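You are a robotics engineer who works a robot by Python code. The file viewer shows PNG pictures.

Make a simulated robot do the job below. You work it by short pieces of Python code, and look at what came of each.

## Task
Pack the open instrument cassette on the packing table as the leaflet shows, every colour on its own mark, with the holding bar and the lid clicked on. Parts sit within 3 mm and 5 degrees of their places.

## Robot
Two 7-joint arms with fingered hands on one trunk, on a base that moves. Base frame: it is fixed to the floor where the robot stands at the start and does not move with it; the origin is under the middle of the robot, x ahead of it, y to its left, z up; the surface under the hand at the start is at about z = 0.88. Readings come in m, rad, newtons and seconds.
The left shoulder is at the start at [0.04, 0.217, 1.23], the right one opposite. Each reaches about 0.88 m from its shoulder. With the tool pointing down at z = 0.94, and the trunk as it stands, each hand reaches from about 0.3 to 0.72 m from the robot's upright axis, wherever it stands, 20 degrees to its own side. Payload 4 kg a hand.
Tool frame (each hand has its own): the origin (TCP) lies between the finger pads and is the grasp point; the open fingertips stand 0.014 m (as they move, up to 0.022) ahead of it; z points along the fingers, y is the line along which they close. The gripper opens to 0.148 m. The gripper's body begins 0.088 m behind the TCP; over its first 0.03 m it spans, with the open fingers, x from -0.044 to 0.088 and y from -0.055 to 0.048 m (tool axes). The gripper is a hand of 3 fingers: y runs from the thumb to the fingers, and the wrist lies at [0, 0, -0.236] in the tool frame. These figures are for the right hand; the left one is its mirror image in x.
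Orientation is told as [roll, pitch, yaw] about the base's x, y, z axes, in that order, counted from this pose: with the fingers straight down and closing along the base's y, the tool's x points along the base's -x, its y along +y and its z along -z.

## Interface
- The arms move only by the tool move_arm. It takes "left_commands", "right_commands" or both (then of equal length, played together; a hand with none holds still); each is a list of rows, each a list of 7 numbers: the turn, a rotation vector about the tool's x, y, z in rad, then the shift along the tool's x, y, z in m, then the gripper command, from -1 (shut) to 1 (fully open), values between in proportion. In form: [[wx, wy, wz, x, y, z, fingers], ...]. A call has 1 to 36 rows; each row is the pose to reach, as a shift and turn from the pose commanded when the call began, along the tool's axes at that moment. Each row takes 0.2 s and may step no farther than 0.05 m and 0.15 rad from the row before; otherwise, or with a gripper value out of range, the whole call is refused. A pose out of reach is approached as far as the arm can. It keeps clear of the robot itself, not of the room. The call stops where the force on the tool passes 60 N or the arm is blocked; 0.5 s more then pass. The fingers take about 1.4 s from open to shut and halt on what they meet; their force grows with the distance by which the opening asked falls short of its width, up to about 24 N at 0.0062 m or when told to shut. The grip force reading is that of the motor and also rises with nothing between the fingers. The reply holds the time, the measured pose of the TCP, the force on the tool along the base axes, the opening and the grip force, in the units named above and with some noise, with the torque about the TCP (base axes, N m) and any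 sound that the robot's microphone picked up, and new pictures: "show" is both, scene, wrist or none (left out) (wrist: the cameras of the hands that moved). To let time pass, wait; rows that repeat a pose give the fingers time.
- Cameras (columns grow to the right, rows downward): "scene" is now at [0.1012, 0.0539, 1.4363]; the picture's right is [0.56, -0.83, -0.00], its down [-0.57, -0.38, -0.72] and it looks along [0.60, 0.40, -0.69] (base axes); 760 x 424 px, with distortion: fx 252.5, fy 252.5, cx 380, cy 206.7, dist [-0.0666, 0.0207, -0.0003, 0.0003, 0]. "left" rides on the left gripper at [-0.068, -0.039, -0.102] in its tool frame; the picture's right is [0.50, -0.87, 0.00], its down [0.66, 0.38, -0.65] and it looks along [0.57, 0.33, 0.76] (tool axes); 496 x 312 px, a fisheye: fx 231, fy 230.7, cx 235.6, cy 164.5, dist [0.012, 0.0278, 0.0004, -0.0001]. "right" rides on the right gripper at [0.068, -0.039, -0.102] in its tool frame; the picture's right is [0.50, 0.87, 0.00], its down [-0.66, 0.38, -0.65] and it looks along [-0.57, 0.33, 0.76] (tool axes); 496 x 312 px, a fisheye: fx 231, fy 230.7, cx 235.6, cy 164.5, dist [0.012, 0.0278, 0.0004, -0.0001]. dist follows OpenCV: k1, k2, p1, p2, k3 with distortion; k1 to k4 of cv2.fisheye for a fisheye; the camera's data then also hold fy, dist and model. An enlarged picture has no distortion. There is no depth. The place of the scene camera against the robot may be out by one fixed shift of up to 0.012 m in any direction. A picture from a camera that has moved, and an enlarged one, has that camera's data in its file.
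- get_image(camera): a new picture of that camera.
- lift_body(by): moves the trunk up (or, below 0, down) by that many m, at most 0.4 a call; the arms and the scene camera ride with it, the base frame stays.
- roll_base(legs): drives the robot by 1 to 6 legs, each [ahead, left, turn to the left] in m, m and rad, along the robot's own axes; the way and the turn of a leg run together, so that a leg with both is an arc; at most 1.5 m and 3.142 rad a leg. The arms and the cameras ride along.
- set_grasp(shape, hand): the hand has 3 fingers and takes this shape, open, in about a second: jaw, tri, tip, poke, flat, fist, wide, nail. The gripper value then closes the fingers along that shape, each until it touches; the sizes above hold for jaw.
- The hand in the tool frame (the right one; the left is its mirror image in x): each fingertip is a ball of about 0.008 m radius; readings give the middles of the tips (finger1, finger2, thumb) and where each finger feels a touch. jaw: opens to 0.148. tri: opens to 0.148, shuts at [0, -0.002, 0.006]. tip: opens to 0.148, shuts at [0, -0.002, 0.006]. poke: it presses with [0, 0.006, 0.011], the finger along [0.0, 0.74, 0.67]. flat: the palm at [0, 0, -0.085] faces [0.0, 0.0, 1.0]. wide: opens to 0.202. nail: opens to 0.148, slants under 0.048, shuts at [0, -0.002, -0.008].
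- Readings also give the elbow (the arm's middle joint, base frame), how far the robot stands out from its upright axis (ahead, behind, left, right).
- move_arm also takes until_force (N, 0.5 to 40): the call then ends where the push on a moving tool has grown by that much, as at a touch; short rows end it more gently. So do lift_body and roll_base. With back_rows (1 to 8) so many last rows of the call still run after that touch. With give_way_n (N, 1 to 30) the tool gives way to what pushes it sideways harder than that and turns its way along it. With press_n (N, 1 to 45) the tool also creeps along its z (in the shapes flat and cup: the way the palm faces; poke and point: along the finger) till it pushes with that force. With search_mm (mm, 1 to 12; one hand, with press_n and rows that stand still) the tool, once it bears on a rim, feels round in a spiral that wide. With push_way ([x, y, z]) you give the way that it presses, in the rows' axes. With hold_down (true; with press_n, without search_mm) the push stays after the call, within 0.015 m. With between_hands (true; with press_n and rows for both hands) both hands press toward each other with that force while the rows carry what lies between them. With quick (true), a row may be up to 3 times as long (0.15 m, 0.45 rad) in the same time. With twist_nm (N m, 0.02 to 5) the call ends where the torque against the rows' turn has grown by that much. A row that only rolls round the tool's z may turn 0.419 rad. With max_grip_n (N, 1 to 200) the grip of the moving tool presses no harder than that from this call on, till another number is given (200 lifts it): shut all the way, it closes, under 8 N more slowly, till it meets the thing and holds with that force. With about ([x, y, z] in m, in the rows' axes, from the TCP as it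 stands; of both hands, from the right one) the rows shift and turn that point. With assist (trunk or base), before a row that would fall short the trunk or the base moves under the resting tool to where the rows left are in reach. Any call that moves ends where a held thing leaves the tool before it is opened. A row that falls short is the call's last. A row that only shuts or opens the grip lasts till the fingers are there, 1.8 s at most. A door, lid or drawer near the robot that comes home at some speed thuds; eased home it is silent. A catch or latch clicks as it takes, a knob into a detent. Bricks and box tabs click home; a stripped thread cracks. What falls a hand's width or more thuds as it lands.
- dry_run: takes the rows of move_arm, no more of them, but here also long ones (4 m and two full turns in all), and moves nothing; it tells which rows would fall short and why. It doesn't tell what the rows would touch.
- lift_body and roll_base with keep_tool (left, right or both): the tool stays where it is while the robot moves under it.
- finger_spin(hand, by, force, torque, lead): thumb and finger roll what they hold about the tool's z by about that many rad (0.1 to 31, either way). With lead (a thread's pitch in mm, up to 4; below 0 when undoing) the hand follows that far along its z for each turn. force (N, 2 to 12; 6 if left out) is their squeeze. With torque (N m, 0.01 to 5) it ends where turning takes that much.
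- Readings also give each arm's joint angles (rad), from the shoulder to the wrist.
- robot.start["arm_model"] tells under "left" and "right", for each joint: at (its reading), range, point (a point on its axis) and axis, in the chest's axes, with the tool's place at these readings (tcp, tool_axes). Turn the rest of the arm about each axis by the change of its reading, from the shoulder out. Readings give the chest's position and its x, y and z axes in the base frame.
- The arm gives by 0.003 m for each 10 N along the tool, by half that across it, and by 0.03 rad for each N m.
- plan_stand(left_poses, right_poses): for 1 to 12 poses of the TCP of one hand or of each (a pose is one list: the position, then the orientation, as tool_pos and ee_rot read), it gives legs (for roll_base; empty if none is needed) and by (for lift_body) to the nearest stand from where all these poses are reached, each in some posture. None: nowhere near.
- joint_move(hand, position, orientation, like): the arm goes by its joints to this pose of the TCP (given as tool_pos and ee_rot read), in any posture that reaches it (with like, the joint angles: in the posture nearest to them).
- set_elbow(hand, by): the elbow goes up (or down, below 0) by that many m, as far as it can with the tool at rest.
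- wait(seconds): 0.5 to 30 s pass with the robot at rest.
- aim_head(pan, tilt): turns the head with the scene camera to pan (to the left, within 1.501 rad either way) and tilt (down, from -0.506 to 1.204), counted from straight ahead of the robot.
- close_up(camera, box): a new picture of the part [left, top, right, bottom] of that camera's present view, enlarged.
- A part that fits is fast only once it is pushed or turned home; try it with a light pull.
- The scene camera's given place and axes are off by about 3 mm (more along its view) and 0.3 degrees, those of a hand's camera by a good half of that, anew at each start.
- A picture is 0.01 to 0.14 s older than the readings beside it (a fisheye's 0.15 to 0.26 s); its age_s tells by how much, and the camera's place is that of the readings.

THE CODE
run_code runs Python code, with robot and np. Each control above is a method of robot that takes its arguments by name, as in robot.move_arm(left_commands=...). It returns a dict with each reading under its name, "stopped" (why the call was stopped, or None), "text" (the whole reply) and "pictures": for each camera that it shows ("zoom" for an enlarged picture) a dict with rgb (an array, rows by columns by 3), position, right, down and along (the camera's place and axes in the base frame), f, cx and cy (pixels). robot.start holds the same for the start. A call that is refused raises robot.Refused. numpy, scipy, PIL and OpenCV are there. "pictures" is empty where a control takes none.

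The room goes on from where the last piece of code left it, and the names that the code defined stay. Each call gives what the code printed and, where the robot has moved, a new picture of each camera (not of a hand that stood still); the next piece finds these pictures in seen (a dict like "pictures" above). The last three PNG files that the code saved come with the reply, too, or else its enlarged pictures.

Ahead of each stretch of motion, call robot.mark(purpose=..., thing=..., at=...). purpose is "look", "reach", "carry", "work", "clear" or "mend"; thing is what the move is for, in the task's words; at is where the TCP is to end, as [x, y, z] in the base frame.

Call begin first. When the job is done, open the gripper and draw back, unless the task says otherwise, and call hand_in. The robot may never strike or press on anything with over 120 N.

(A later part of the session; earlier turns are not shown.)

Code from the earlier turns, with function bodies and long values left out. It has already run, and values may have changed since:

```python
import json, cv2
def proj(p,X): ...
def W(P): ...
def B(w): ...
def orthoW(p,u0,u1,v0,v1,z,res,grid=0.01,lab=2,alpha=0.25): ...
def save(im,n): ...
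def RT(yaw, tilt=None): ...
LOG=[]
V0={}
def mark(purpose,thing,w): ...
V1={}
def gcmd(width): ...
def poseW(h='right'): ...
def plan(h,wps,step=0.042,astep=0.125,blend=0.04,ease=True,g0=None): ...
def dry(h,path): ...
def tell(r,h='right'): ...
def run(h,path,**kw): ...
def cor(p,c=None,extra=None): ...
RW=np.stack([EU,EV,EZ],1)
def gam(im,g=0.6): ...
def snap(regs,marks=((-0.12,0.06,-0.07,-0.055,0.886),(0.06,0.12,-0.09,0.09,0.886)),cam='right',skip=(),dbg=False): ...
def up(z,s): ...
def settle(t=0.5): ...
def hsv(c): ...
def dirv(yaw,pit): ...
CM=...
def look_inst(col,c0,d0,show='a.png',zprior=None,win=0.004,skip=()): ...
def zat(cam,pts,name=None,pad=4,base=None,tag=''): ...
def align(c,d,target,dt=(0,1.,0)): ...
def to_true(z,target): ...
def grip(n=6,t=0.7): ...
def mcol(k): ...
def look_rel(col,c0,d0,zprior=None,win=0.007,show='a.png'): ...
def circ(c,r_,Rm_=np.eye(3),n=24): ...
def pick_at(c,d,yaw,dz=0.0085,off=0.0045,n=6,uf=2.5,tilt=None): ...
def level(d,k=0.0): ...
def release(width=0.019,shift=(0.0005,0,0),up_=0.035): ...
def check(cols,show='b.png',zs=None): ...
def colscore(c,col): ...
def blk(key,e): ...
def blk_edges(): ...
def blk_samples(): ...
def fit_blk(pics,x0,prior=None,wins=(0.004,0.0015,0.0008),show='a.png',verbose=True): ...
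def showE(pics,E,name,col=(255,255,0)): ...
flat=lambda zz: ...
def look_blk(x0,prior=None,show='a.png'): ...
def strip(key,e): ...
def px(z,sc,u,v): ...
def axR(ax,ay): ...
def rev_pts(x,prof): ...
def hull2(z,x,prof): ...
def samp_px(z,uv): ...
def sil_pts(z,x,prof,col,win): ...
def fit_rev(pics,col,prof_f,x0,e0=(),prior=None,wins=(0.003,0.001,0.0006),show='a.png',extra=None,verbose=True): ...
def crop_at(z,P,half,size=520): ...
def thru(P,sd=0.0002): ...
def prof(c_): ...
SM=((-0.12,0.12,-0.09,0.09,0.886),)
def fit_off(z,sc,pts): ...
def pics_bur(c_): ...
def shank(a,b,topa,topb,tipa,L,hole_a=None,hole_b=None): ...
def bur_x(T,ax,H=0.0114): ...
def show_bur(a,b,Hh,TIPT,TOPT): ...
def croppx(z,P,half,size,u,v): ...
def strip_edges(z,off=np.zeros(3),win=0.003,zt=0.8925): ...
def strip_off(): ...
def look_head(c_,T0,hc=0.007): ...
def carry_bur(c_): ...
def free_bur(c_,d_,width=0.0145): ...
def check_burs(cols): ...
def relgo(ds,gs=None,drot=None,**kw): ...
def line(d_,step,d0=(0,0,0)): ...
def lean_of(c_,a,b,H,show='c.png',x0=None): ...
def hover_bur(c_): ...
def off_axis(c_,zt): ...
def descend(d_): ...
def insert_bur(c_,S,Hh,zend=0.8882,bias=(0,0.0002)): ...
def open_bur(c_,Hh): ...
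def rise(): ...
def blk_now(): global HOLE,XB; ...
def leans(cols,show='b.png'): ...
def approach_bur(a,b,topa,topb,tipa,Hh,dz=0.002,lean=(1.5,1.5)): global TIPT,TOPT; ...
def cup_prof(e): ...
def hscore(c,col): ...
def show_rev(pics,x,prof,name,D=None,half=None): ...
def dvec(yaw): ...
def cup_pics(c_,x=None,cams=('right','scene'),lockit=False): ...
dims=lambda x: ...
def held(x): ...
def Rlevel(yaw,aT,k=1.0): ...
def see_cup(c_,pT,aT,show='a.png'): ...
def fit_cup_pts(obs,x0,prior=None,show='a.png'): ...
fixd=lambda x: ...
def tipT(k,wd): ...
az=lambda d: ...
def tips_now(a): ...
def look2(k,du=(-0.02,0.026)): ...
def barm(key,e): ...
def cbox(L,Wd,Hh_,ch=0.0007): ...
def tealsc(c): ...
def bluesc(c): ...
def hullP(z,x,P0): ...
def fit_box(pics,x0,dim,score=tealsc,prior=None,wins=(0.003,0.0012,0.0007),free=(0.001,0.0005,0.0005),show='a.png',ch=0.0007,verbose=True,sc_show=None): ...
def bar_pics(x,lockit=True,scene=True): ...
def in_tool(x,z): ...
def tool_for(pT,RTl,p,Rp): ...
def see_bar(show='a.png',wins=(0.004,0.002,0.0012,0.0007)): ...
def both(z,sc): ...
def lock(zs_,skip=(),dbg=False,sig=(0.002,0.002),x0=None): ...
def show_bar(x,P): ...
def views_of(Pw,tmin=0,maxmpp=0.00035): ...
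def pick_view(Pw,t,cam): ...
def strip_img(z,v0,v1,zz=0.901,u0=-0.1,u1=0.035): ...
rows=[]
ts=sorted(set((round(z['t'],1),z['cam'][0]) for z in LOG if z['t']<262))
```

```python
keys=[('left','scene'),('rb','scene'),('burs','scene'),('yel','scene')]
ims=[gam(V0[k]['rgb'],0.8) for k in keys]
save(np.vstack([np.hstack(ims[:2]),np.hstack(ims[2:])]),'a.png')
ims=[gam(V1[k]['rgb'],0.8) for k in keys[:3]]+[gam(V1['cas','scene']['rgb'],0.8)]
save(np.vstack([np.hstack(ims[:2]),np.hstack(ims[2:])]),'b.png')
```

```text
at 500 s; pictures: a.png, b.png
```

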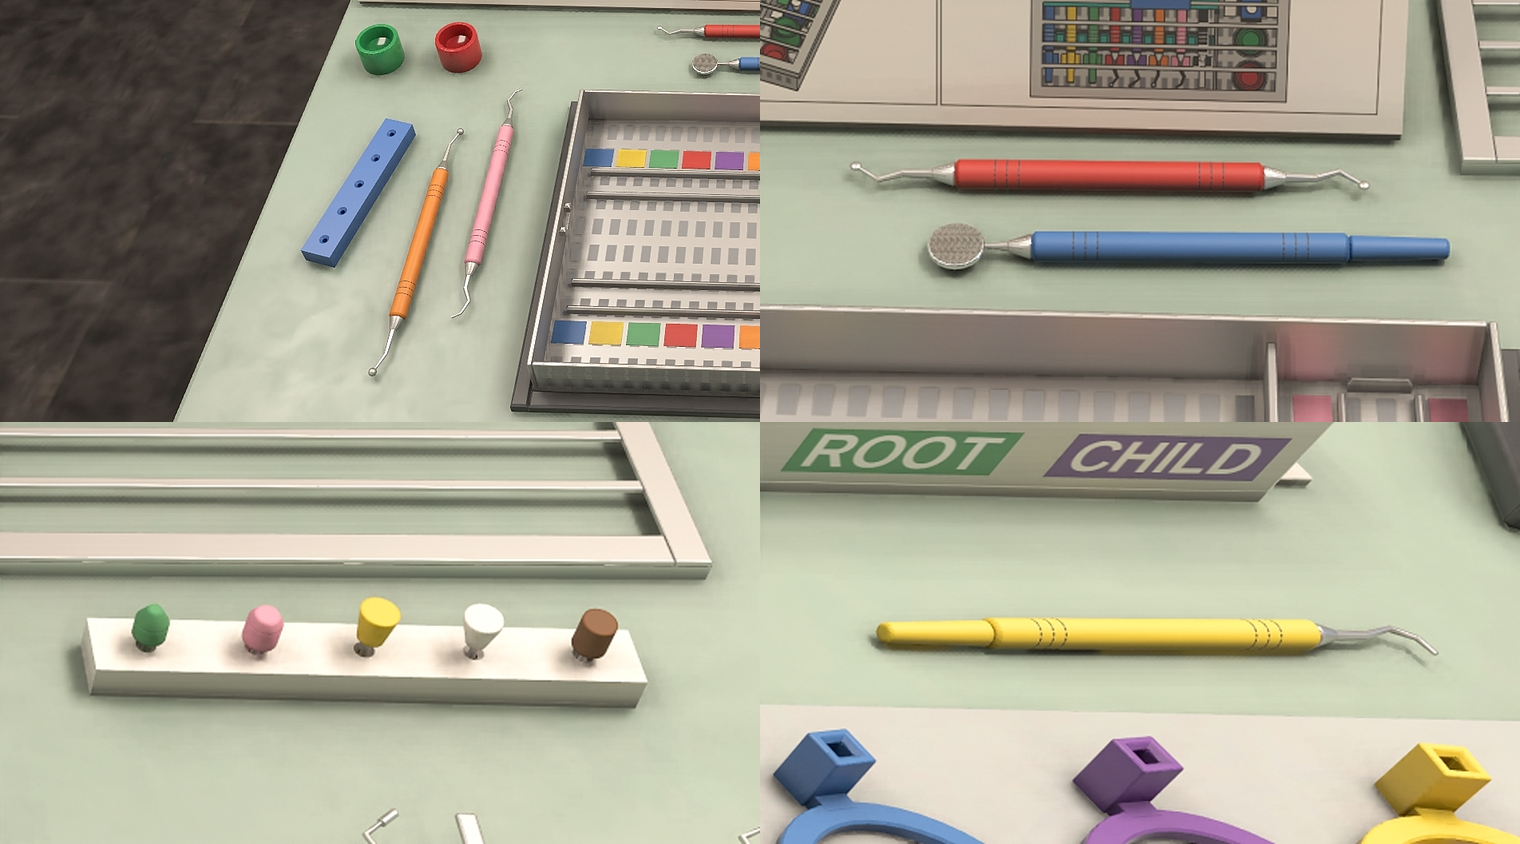

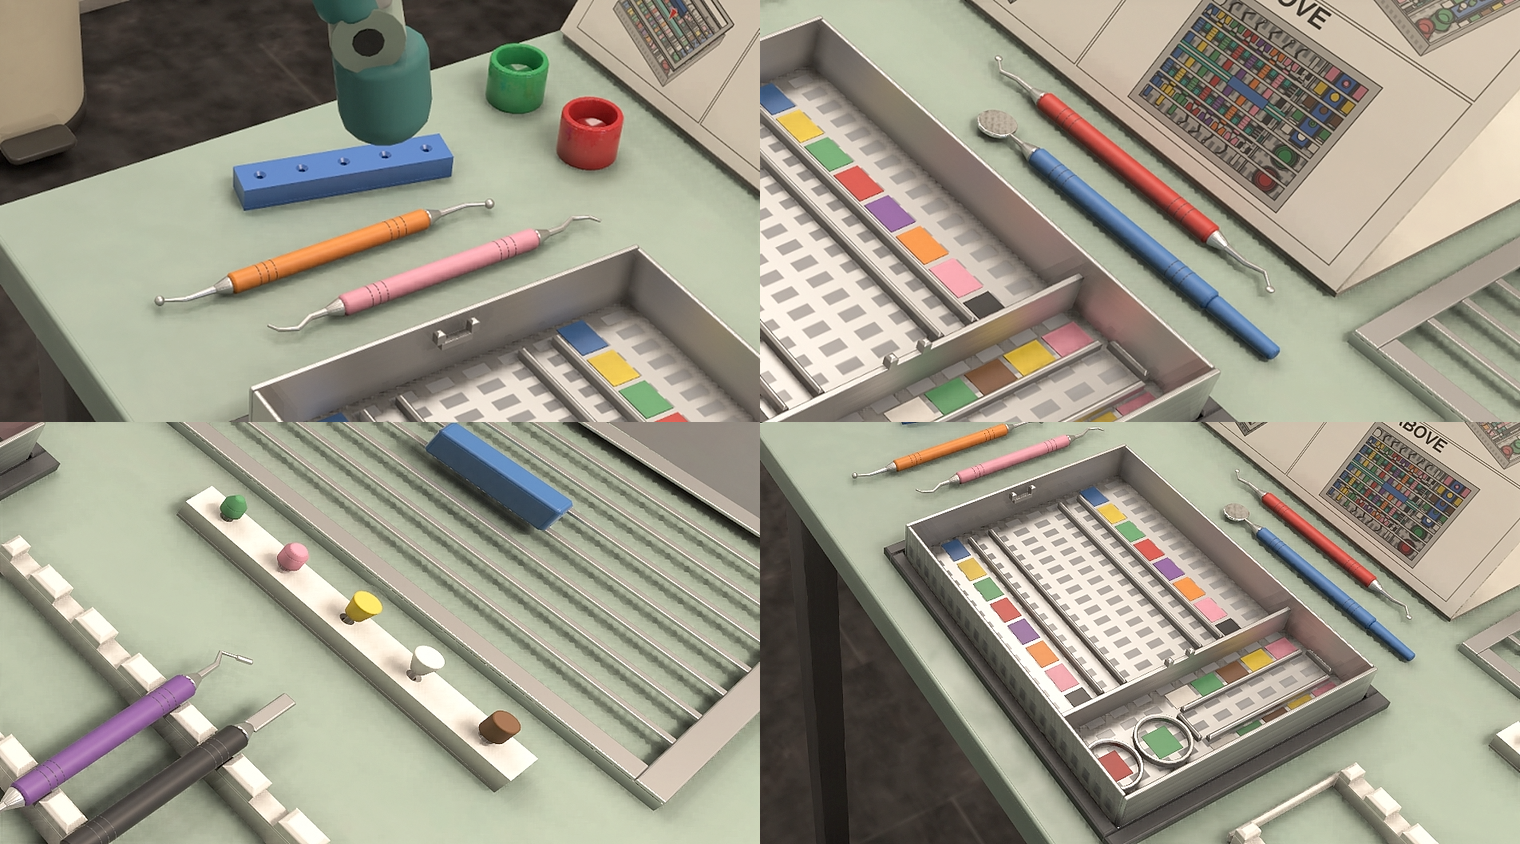

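```python
Pw=np.array([-0.022,0.08,0.901])
V=views_of(Pw,100,0.0006);best={}
for z,m in V:
    if z['t']>300: continue
    k=(round(z['t'],1),z['cam'])
    if k not in best or m<best[k][1]: best[k]=(z,m)
ims=[]
for k,(z,m) in best.items():
    if k[0]<128: continue
    im=gam(orthoW(cor(z),-0.054,0.012,0.066,0.094,0.901,0.000175,grid=0),0.8);cp=W(cor(z)['position'])
    cv2.putText(im,'%.0f %s u%.2f z%.2f'%(k[0],k[1][0],cp[0],cp[2]),(2,14),0,0.5,(255,0,0),1,cv2.LINE_AA);ims.append(im)
print(len(ims))
while len(ims)%4: ims.append(np.zeros_like(ims[0]))
G=[np.hstack(ims[i:i+4]) for i in range(0,len(ims),4)]
save(np.vstack(G[:7]),'a.png')
if len(G)>7: save(np.vstack(G[7:14]),'b.png')
```

```text
70
at 500 s; pictures: a.png, b.png
```

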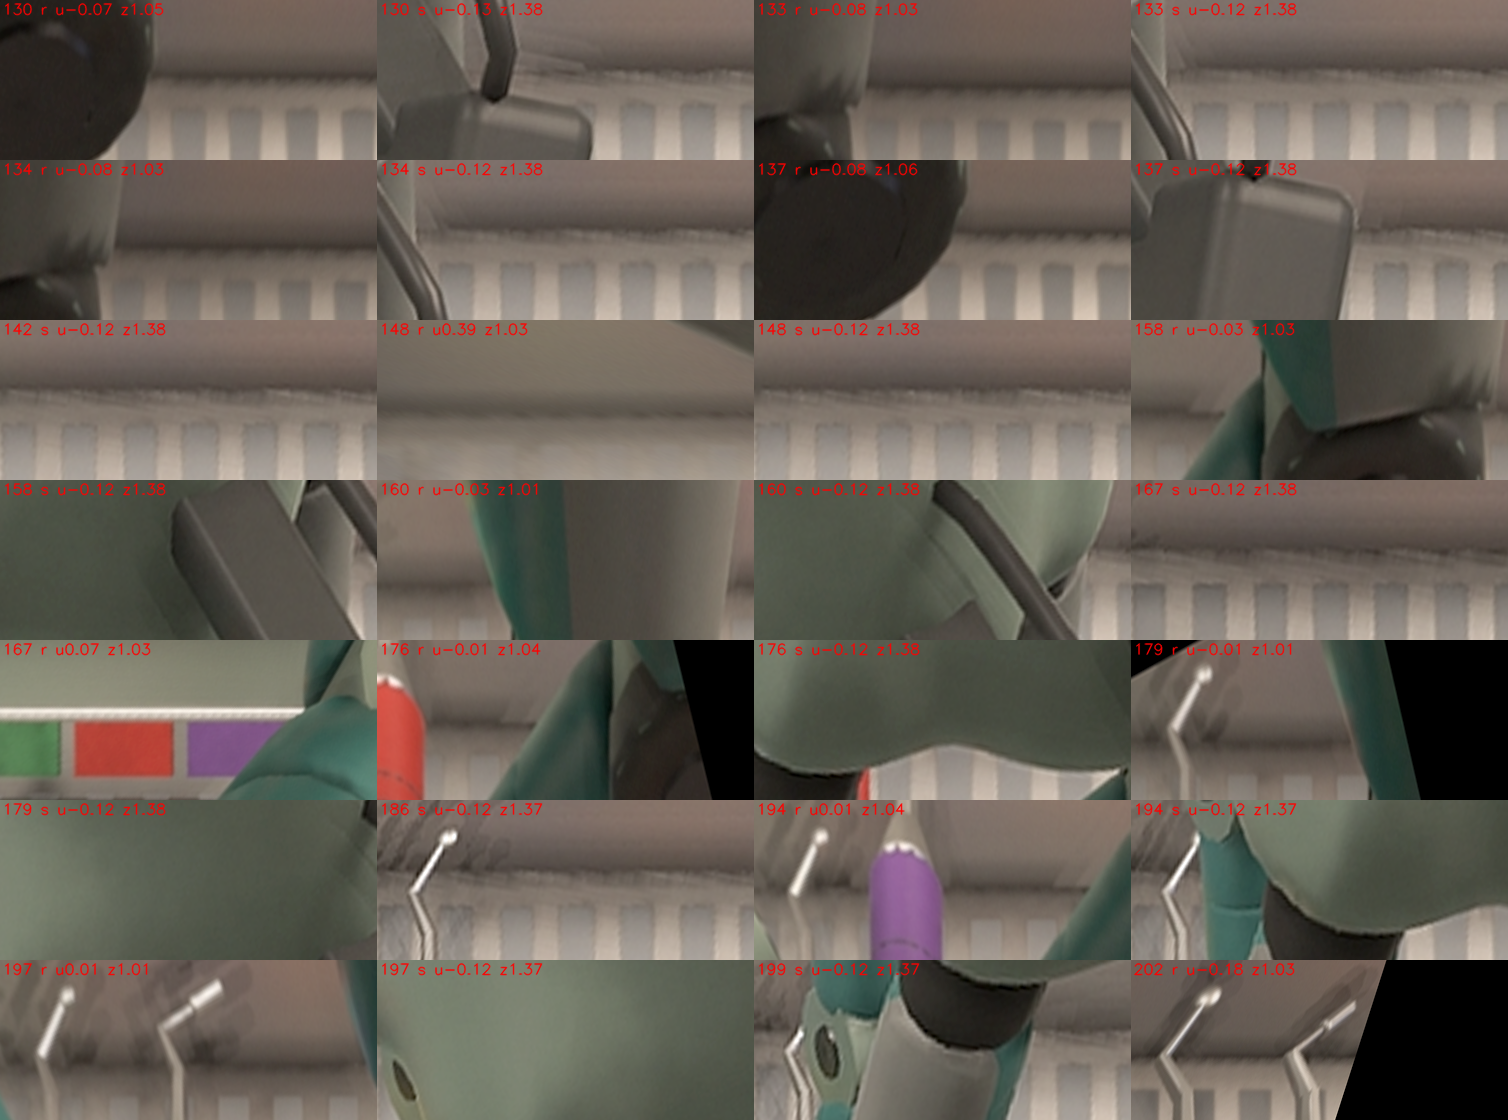

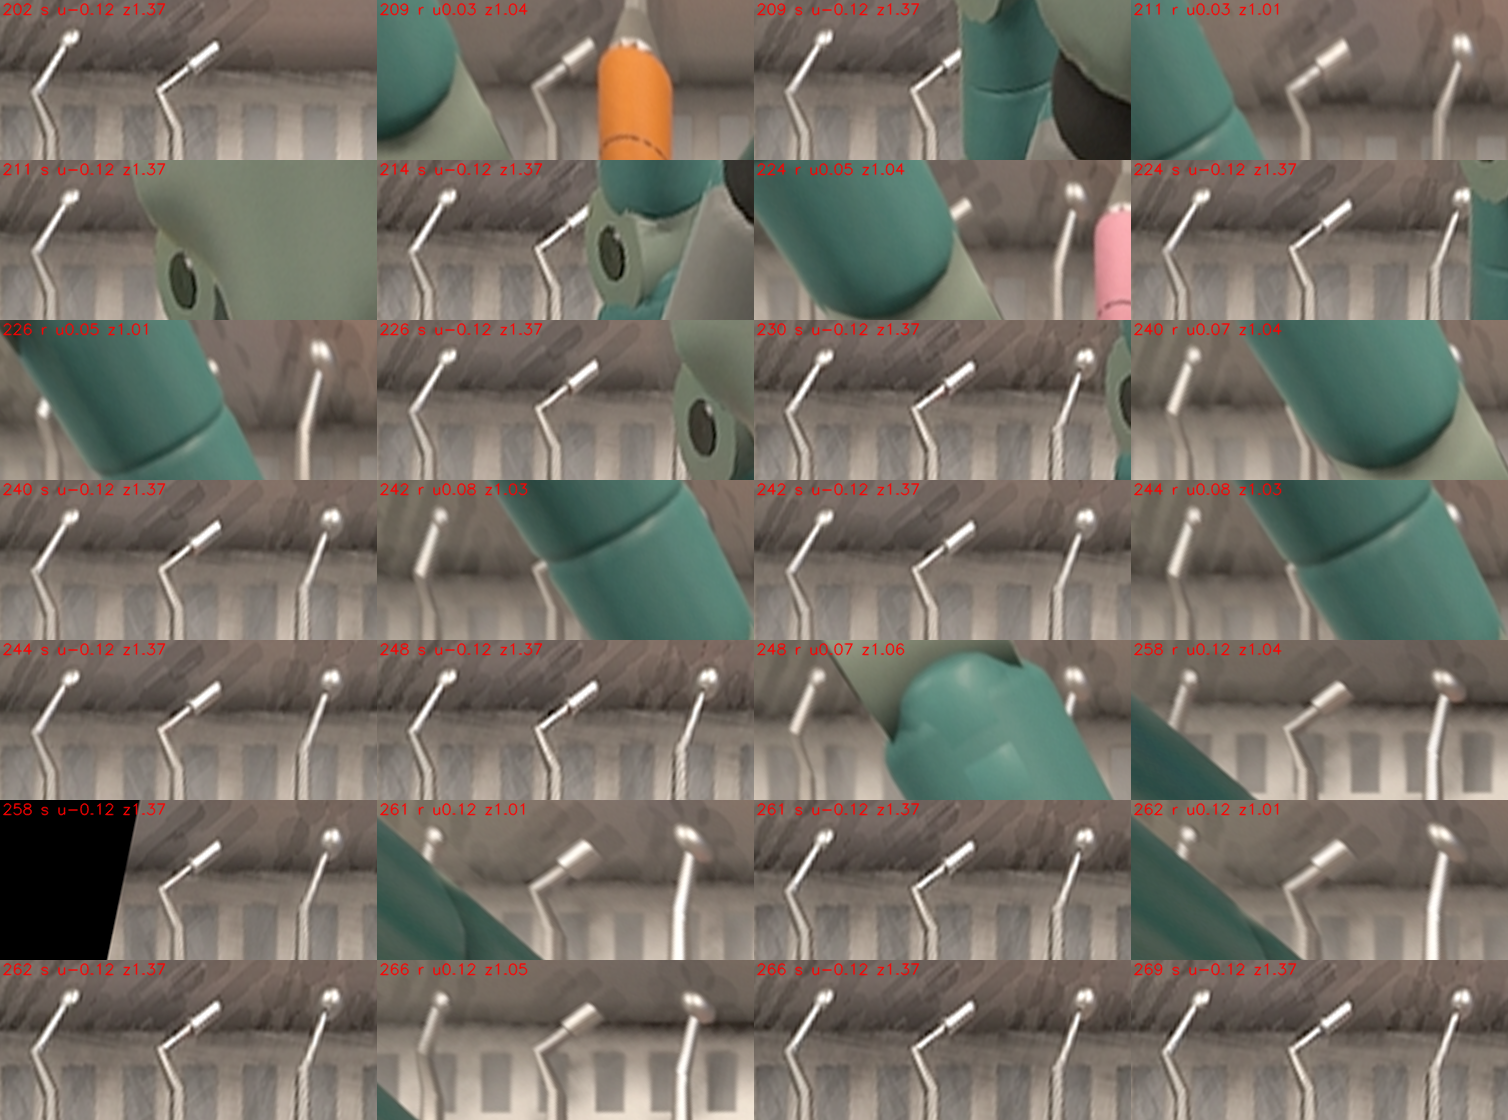

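```python
WD=0.064;Rr=RT(-90,tilt=(8,0,0))
print([np.round(RW.T@Rr@tipT(k,WD)*1000,1) for k in range(3)])
UO={'orange':-0.001,'red':-0.045}
ball=np.array([UO['orange']-0.001,-0.021,0.914])
Tr=ball-RW.T@Rr@tipT(2,WD)-np.array([0.0038,0.0027,-0.0008]);print(Tr)
mark('mend','orange instrument',Tr)
wps=[(poseW()[0]+[-0.015,-0.03,0.035],None,None),(Tr+[0.02,0.015,0.04],Rr,gcmd(WD)),(Tr+[0,0,0.009],None,None,0.015)]
path=plan('right',wps);dry('right',path)
r=run('right',path);settle()
def look_roll(k,name='a.png'):
    u=UO[k];reg=(u-0.012,u+0.012,-0.092,-0.064,0.897,0.904);reg2=(u-0.02,u+0.02,-0.04,-0.005,0.9,0.925)
    a,a2=snap([reg,reg2],marks=CM);b,b2=snap([reg,reg2],marks=SM,cam='scene');ims=[]
    for z in(a,b):
        cp=W(cor(z)['position']);print(z['cam'],'slope u %.2f v %.2f'%((cp[0]-u)/(cp[2]-0.901),(cp[1]+0.085)/(cp[2]-0.901)))
        ims.append(gam(orthoW(cor(z),u-0.014,u+0.014,-0.094,-0.060,0.901,0.00004,grid=0.002,lab=1,alpha=0.15),0.8))
    save(np.hstack(ims),name);save(np.hstack([gam(cv2.resize(a2['rgb'],(633,633)),0.8),gam(up(b2,1.5),0.8)[:633,150:1000]]),'b.png')
    print('tips',np.round(tips_now(a)*1000,1).tolist());return a,b
a,b=look_roll('orange')
```

```text
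[array([-34.6,  20.6,  -3.2]), array([34.6, 20.6, -3.2]), array([  0. , -38.8, -11.5])]
[-0.0058  0.0151  0.9263]
14 rows; every row is in reach
right 
t=503.2 stop=None W=[ -8.2  15.2 936.6] rpy=[  7.79  -0.11 -90.19] F=[-0.3  0.2 -0.3] T=[ 0.    0.01 -0.03] w=0.0624 gf=0.1
   | right joints allow a turn about the tool's z of: [1.047, -6.109]
right edges 270 / 293 (u:141) marks 15 ex [ 2.96  5.66  4.44  4.81 -3.01 -0.3 ] rms 0.16
tcp by marks [ -3.54  18.63 936.81] reading [ -7.92  16.46 938.8 ]
scene edges 423 / 460 (u:222) marks 21 ex [-0.09 -0.87 -0.45 -1.77 -0.05 -0.33] rms 0.18
right slope u -0.53 v 0.40
scene slope u 0.37 v -0.48
tips [[-37.4, 39.7, 934.0], [30.7, 39.3, 933.1], [-3.4, -20.2, 925.6]]
at 504 s; pictures: scene, right, a.png, b.png
```

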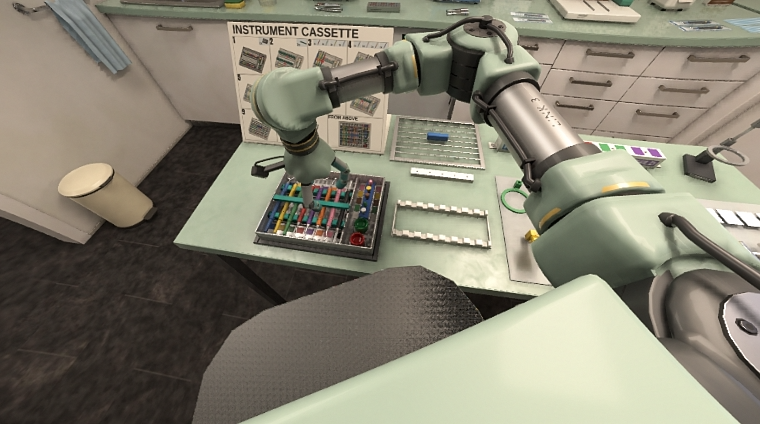

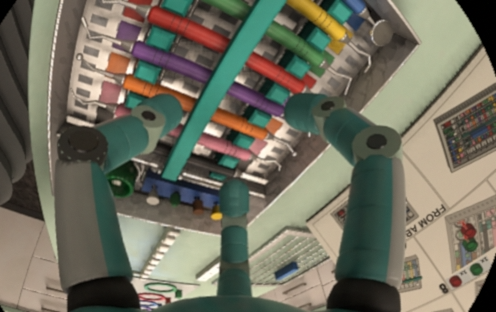

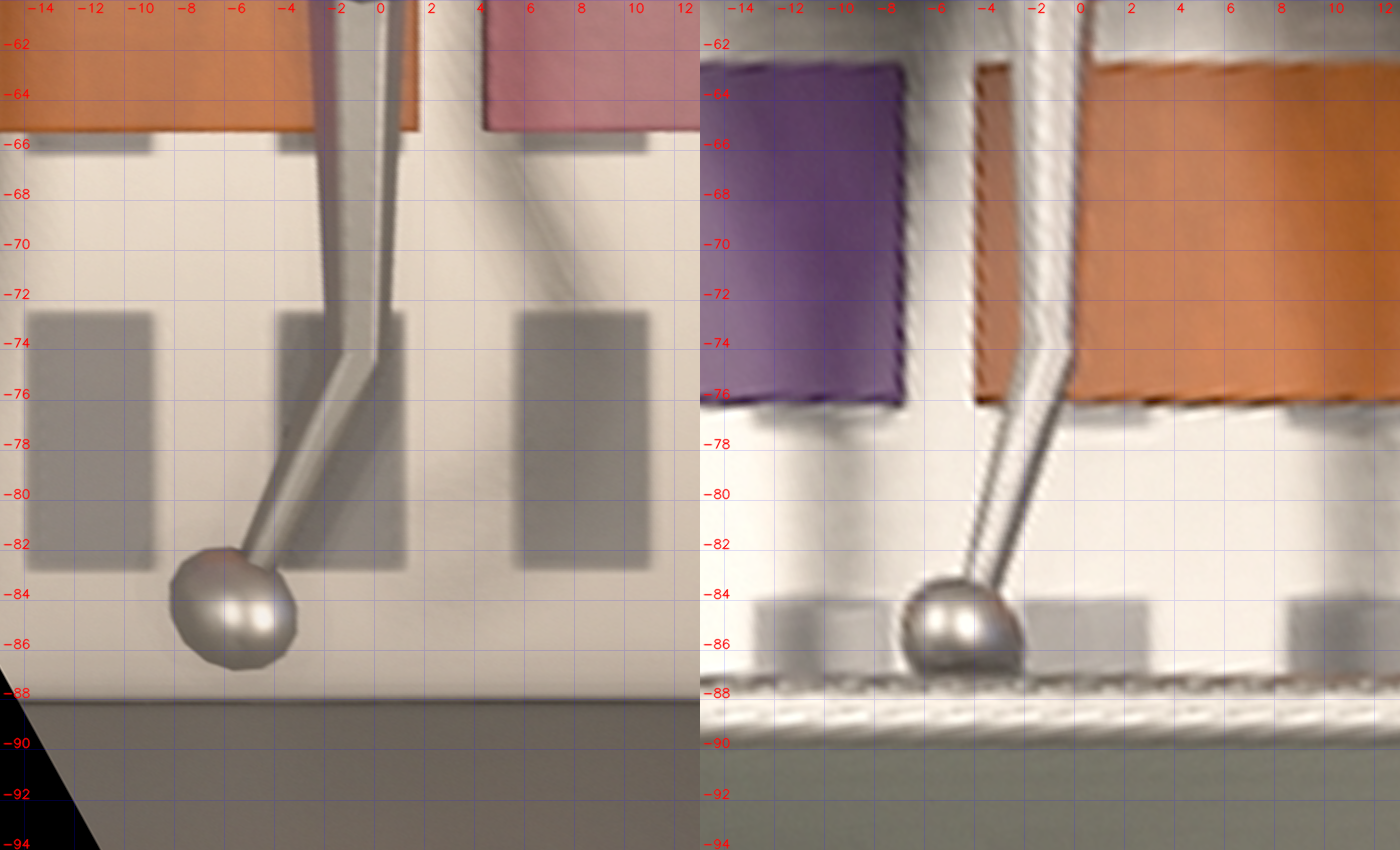

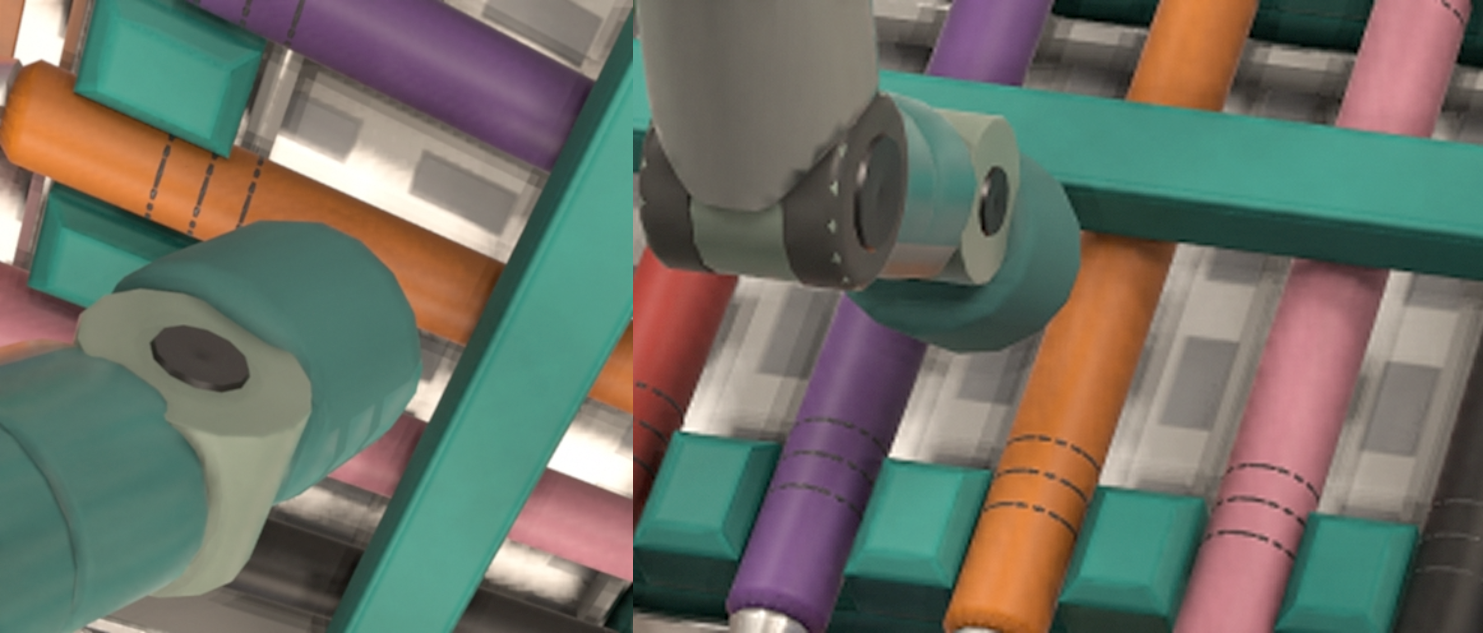

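```python
dxy=np.array([0.0014,-0.0005,0]);m=dxy+[0,0,-0.007]
r=relgo([dxy*0.6+[0,0,-0.003],m]+line(dxy+[0,0,-0.0135],0.0012,m),until_force=2.2);r=settle();tell(r)
a,b=look_roll('orange')
```

```text
t=505.8 stop=None W=[ -5.8  16.5 924.7] rpy=[  7.79  -0.11 -90.19] F=[0.2 0.  0.1] T=[ 0.01  0.02 -0.01] w=0.0624 gf=0.0
   | right joints allow a turn about the tool's z of: [0.524, -6.109]
t=506.3 stop=None W=[ -5.7  16.6 924.8] rpy=[  7.79  -0.11 -90.19] F=[ 0.6  0.  -0.2] T=[0.   0.01 0.02] w=0.0624 gf=0.0
   | right_mean force: [-0.2, 0.01, 0.12]
right edges 244 / 274 (u:123) marks 11 ex [ 1.47  3.06  3.29  0.13 -2.   -2.82] rms 0.12
tcp by marks [ -2.01  18.59 923.92] reading [ -5.71  16.58 924.8 ]
scene edges 408 / 439 (u:218) marks 21 ex [-0.24 -0.59 -0.45 -1.23  0.32 -0.11] rms 0.17
right slope u -0.57 v 0.44
scene slope u 0.37 v -0.48
tips [[-35.9, 39.6, 921.0], [32.2, 39.3, 920.5], [-1.7, -20.3, 912.6]]
at 506 s; pictures: scene, right, a.png, b.png
```

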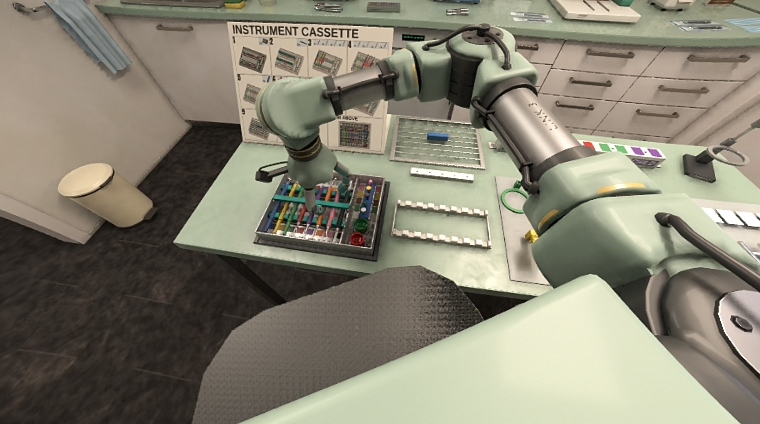

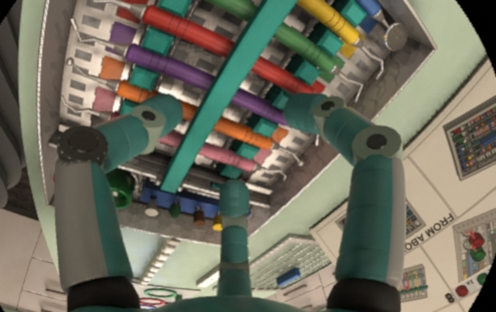

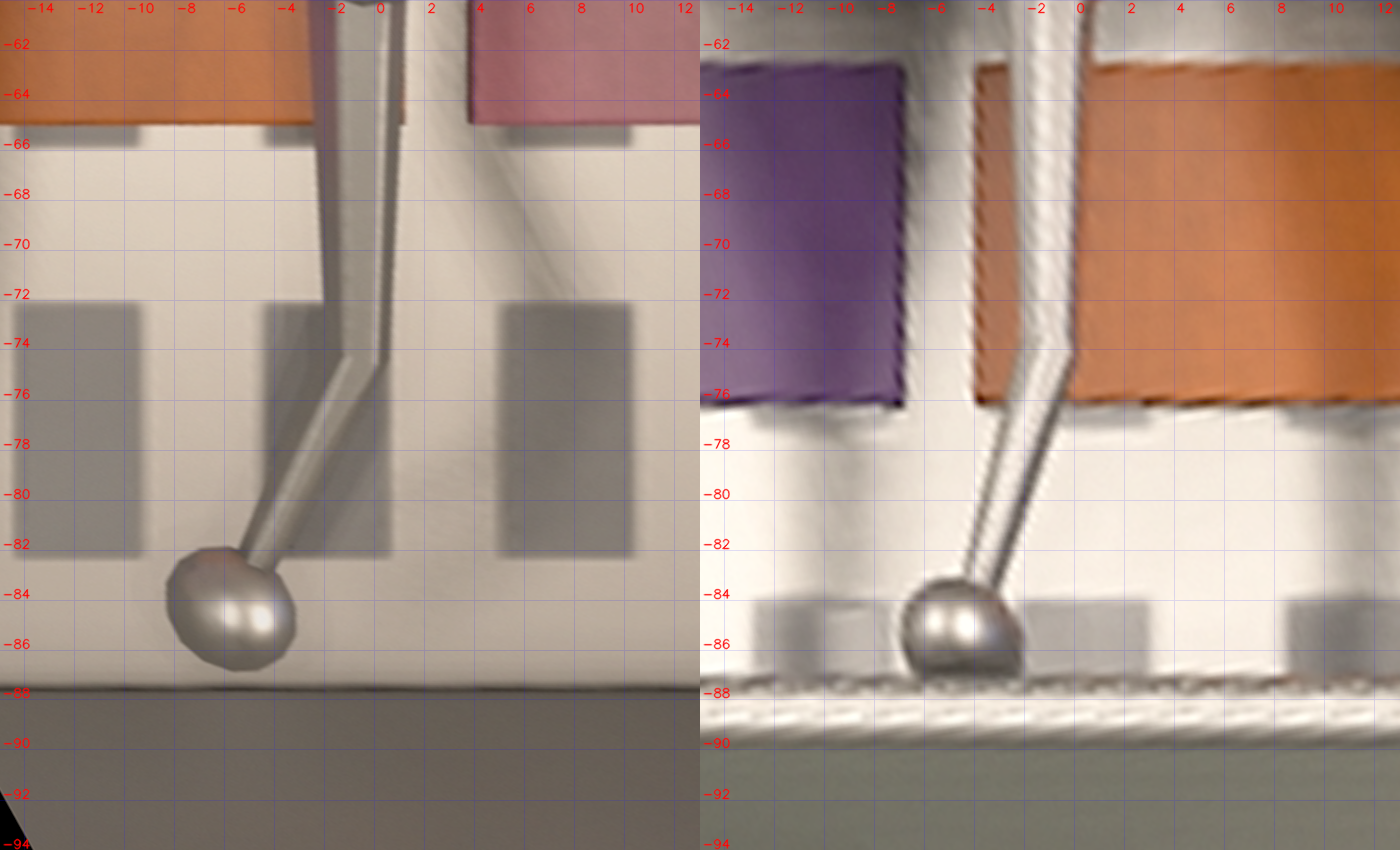

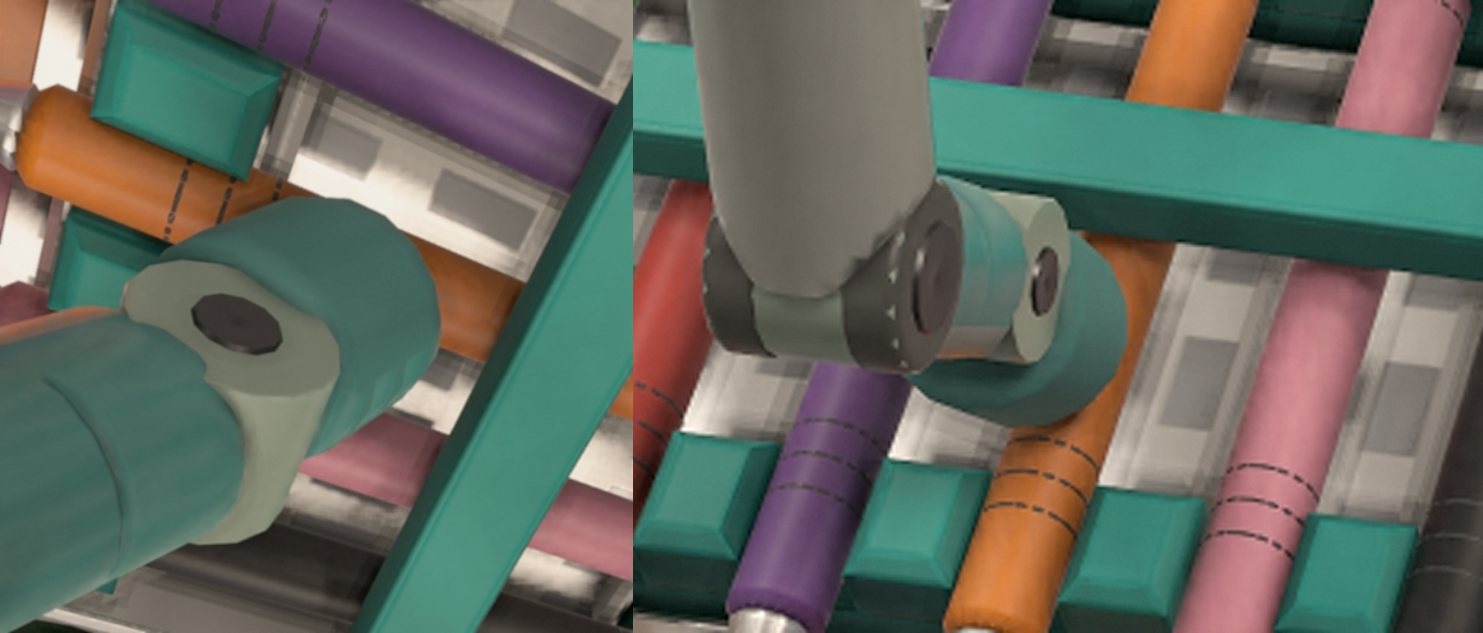

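```python
r=relgo(line([0,0,-0.004],0.0006),until_force=2.0);r=settle();tell(r)
if r['right_mean force'][2]>0.4 or 'right_touch' in r:
    mark('mend','orange instrument',poseW()[0]+[0.0028,0,0])
    r=relgo([[0,0,0]]+line([0.0028,0,0],0.0007)+[[0.0028,0,0]],press_n=2.0);r=settle();tell(r)
a,b=look_roll('orange')
```

```text
t=507.7 stop=stopped in row 4 (right hand): the force on the tool changed by as much as was asked; the commanded pose now lies on the row's line, as far along as the tool got W=[ -6.1  15.8 923.3] rpy=[  7.68  -0.11 -90.19] F=[-0.1  0.1  0.6] T=[-0.05 -0.03 -0.03] w=0.0624 gf=0.0
   | right_touch: [-, -, [-0.0027, -0.043, 0.0139]]
   | right joints allow a turn about the tool's z of: [0.524, -6.109]
   | stopped in row 4 (right hand): the force on the tool changed by as much as was asked; the commanded pose now lies on the row's line, as far along as the tool got
t=508.2 stop=None W=[ -6.2  15.8 923.4] rpy=[  7.68  -0.11 -90.19] F=[-0.6  0.1  2.1] T=[-0.08 -0.02  0.01] w=0.0621 gf=0.1
   | right_mean force: [-0.24, -0.68, 0.99]
   | right_touch: [-, -, [-0.002, -0.0433, 0.0149]]
t=509.8 stop=None W=[ -3.3  16.2 924.1] rpy=[  7.73  -0.11 -90.14] F=[-0.4 -0.5  1.9] T=[-0.05  0.01  0.01] w=0.0625 gf=0.0
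   | right_touch: [-, -, [-0.0001, -0.0434, 0.0151]]
   | right joints allow a turn about the tool's z of: [0.524, -6.109]
t=510.4 stop=None W=[ -3.3  16.2 924.1] rpy=[  7.68  -0.11 -90.14] F=[-0.3  1.6  1.3] T=[-0.06  0.03  0.  ] w=0.0619 gf=0.2
   | right_mean force: [0.3, 0.04, 0.94]
   | right_touch: [-, -, [0.0, -0.0434, 0.0151]]
right edges 247 / 274 (u:122) marks 12 ex [ 0.94  3.42  3.21  0.26 -0.36 -1.33] rms 0.13
tcp by marks [  1.29  18.35 923.67] reading [ -3.32  16.25 924.1 ]
scene edges 420 / 449 (u:223) marks 21 ex [-0.12 -0.8  -0.54 -1.56  0.06 -0.09] rms 0.17
right slope u -0.55 v 0.44
scene slope u 0.37 v -0.48
tips [[-32.6, 39.4, 920.8], [35.5, 39.0, 920.2], [0.5, -19.6, 912.4]]
at 510 s; pictures: scene, right, a.png, b.png
```

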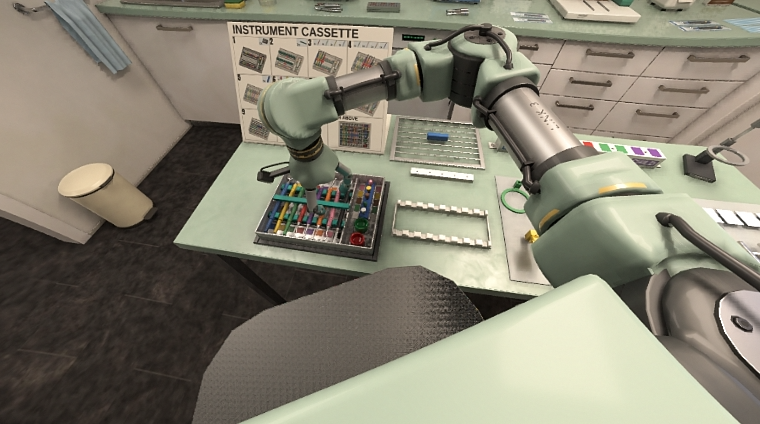

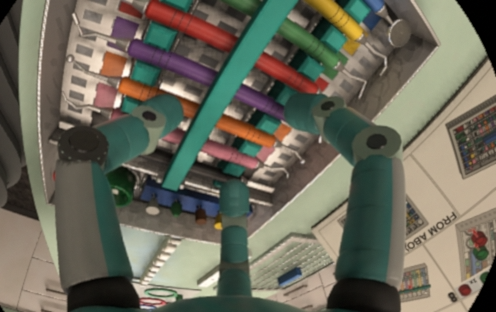

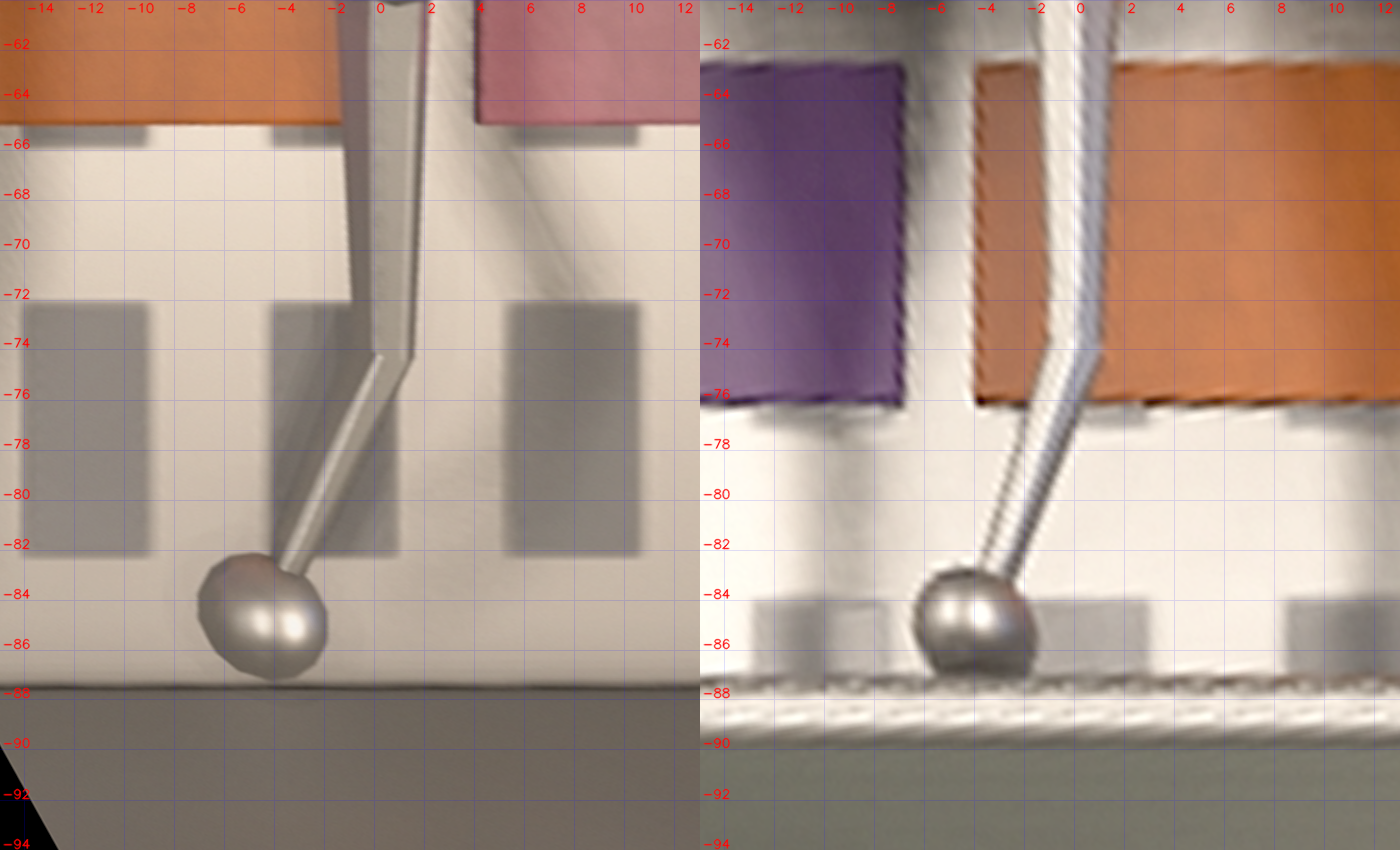

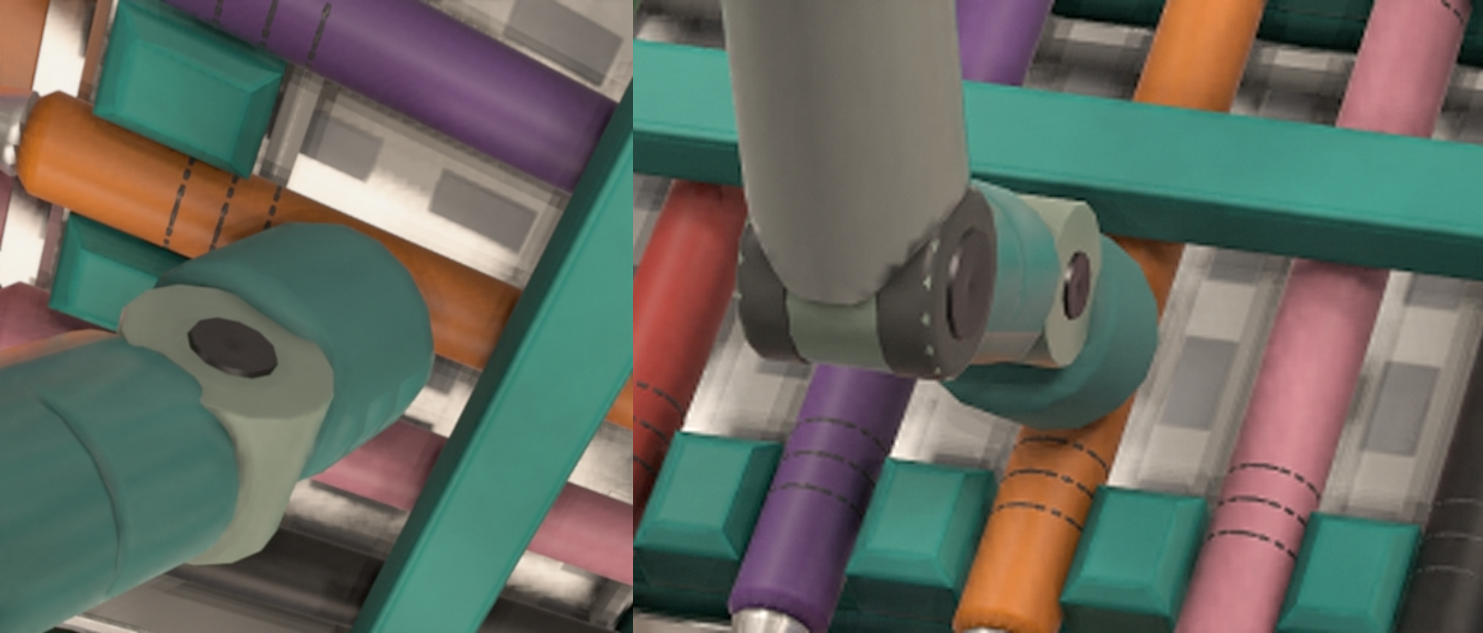

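```python
r=relgo([[0,0,0]]+line([0.0016,0,0],0.0004)+[[0.0016,0,0]],press_n=3.0);r=settle();tell(r)
a,b=look_roll('orange')
```

```text
t=512.1 stop=None W=[ -1.9  16.  924.4] rpy=[  7.56  -0.06 -90.19] F=[-1.1 -0.4  4.6] T=[-0.14 -0.01 -0.01] w=0.0619 gf=0.1
   | right_touch: [-, -, [-0.0003, -0.0426, 0.015]]
   | right joints allow a turn about the tool's z of: [0.524, -6.109]
t=512.7 stop=None W=[ -1.8  16.  924.4] rpy=[  7.45  -0.06 -90.19] F=[0.1 0.3 3.8] T=[-0.16  0.   -0.01] w=0.0619 gf=0.1
   | right_mean force: [-0.15, -0.24, 4.03]
   | right_touch: [-, -, [-0.0001, -0.0428, 0.0153]]
right edges 245 / 273 (u:117) marks 12 ex [ 1.97  3.32  4.06  0.22 -0.85  0.24] rms 0.13
tcp by marks [  2.03  18.27 923.5 ] reading [ -1.82  16.05 924.4 ]
scene edges 419 / 449 (u:231) marks 21 ex [-0.26 -1.03 -0.56 -1.91  0.16 -0.18] rms 0.17
right slope u -0.54 v 0.44
scene slope u 0.37 v -0.48
tips [[-30.9, 39.3, 920.3], [37.2, 38.9, 919.6], [2.4, -20.5, 911.8]]
at 514 s; pictures: scene, a.png, b.png
```

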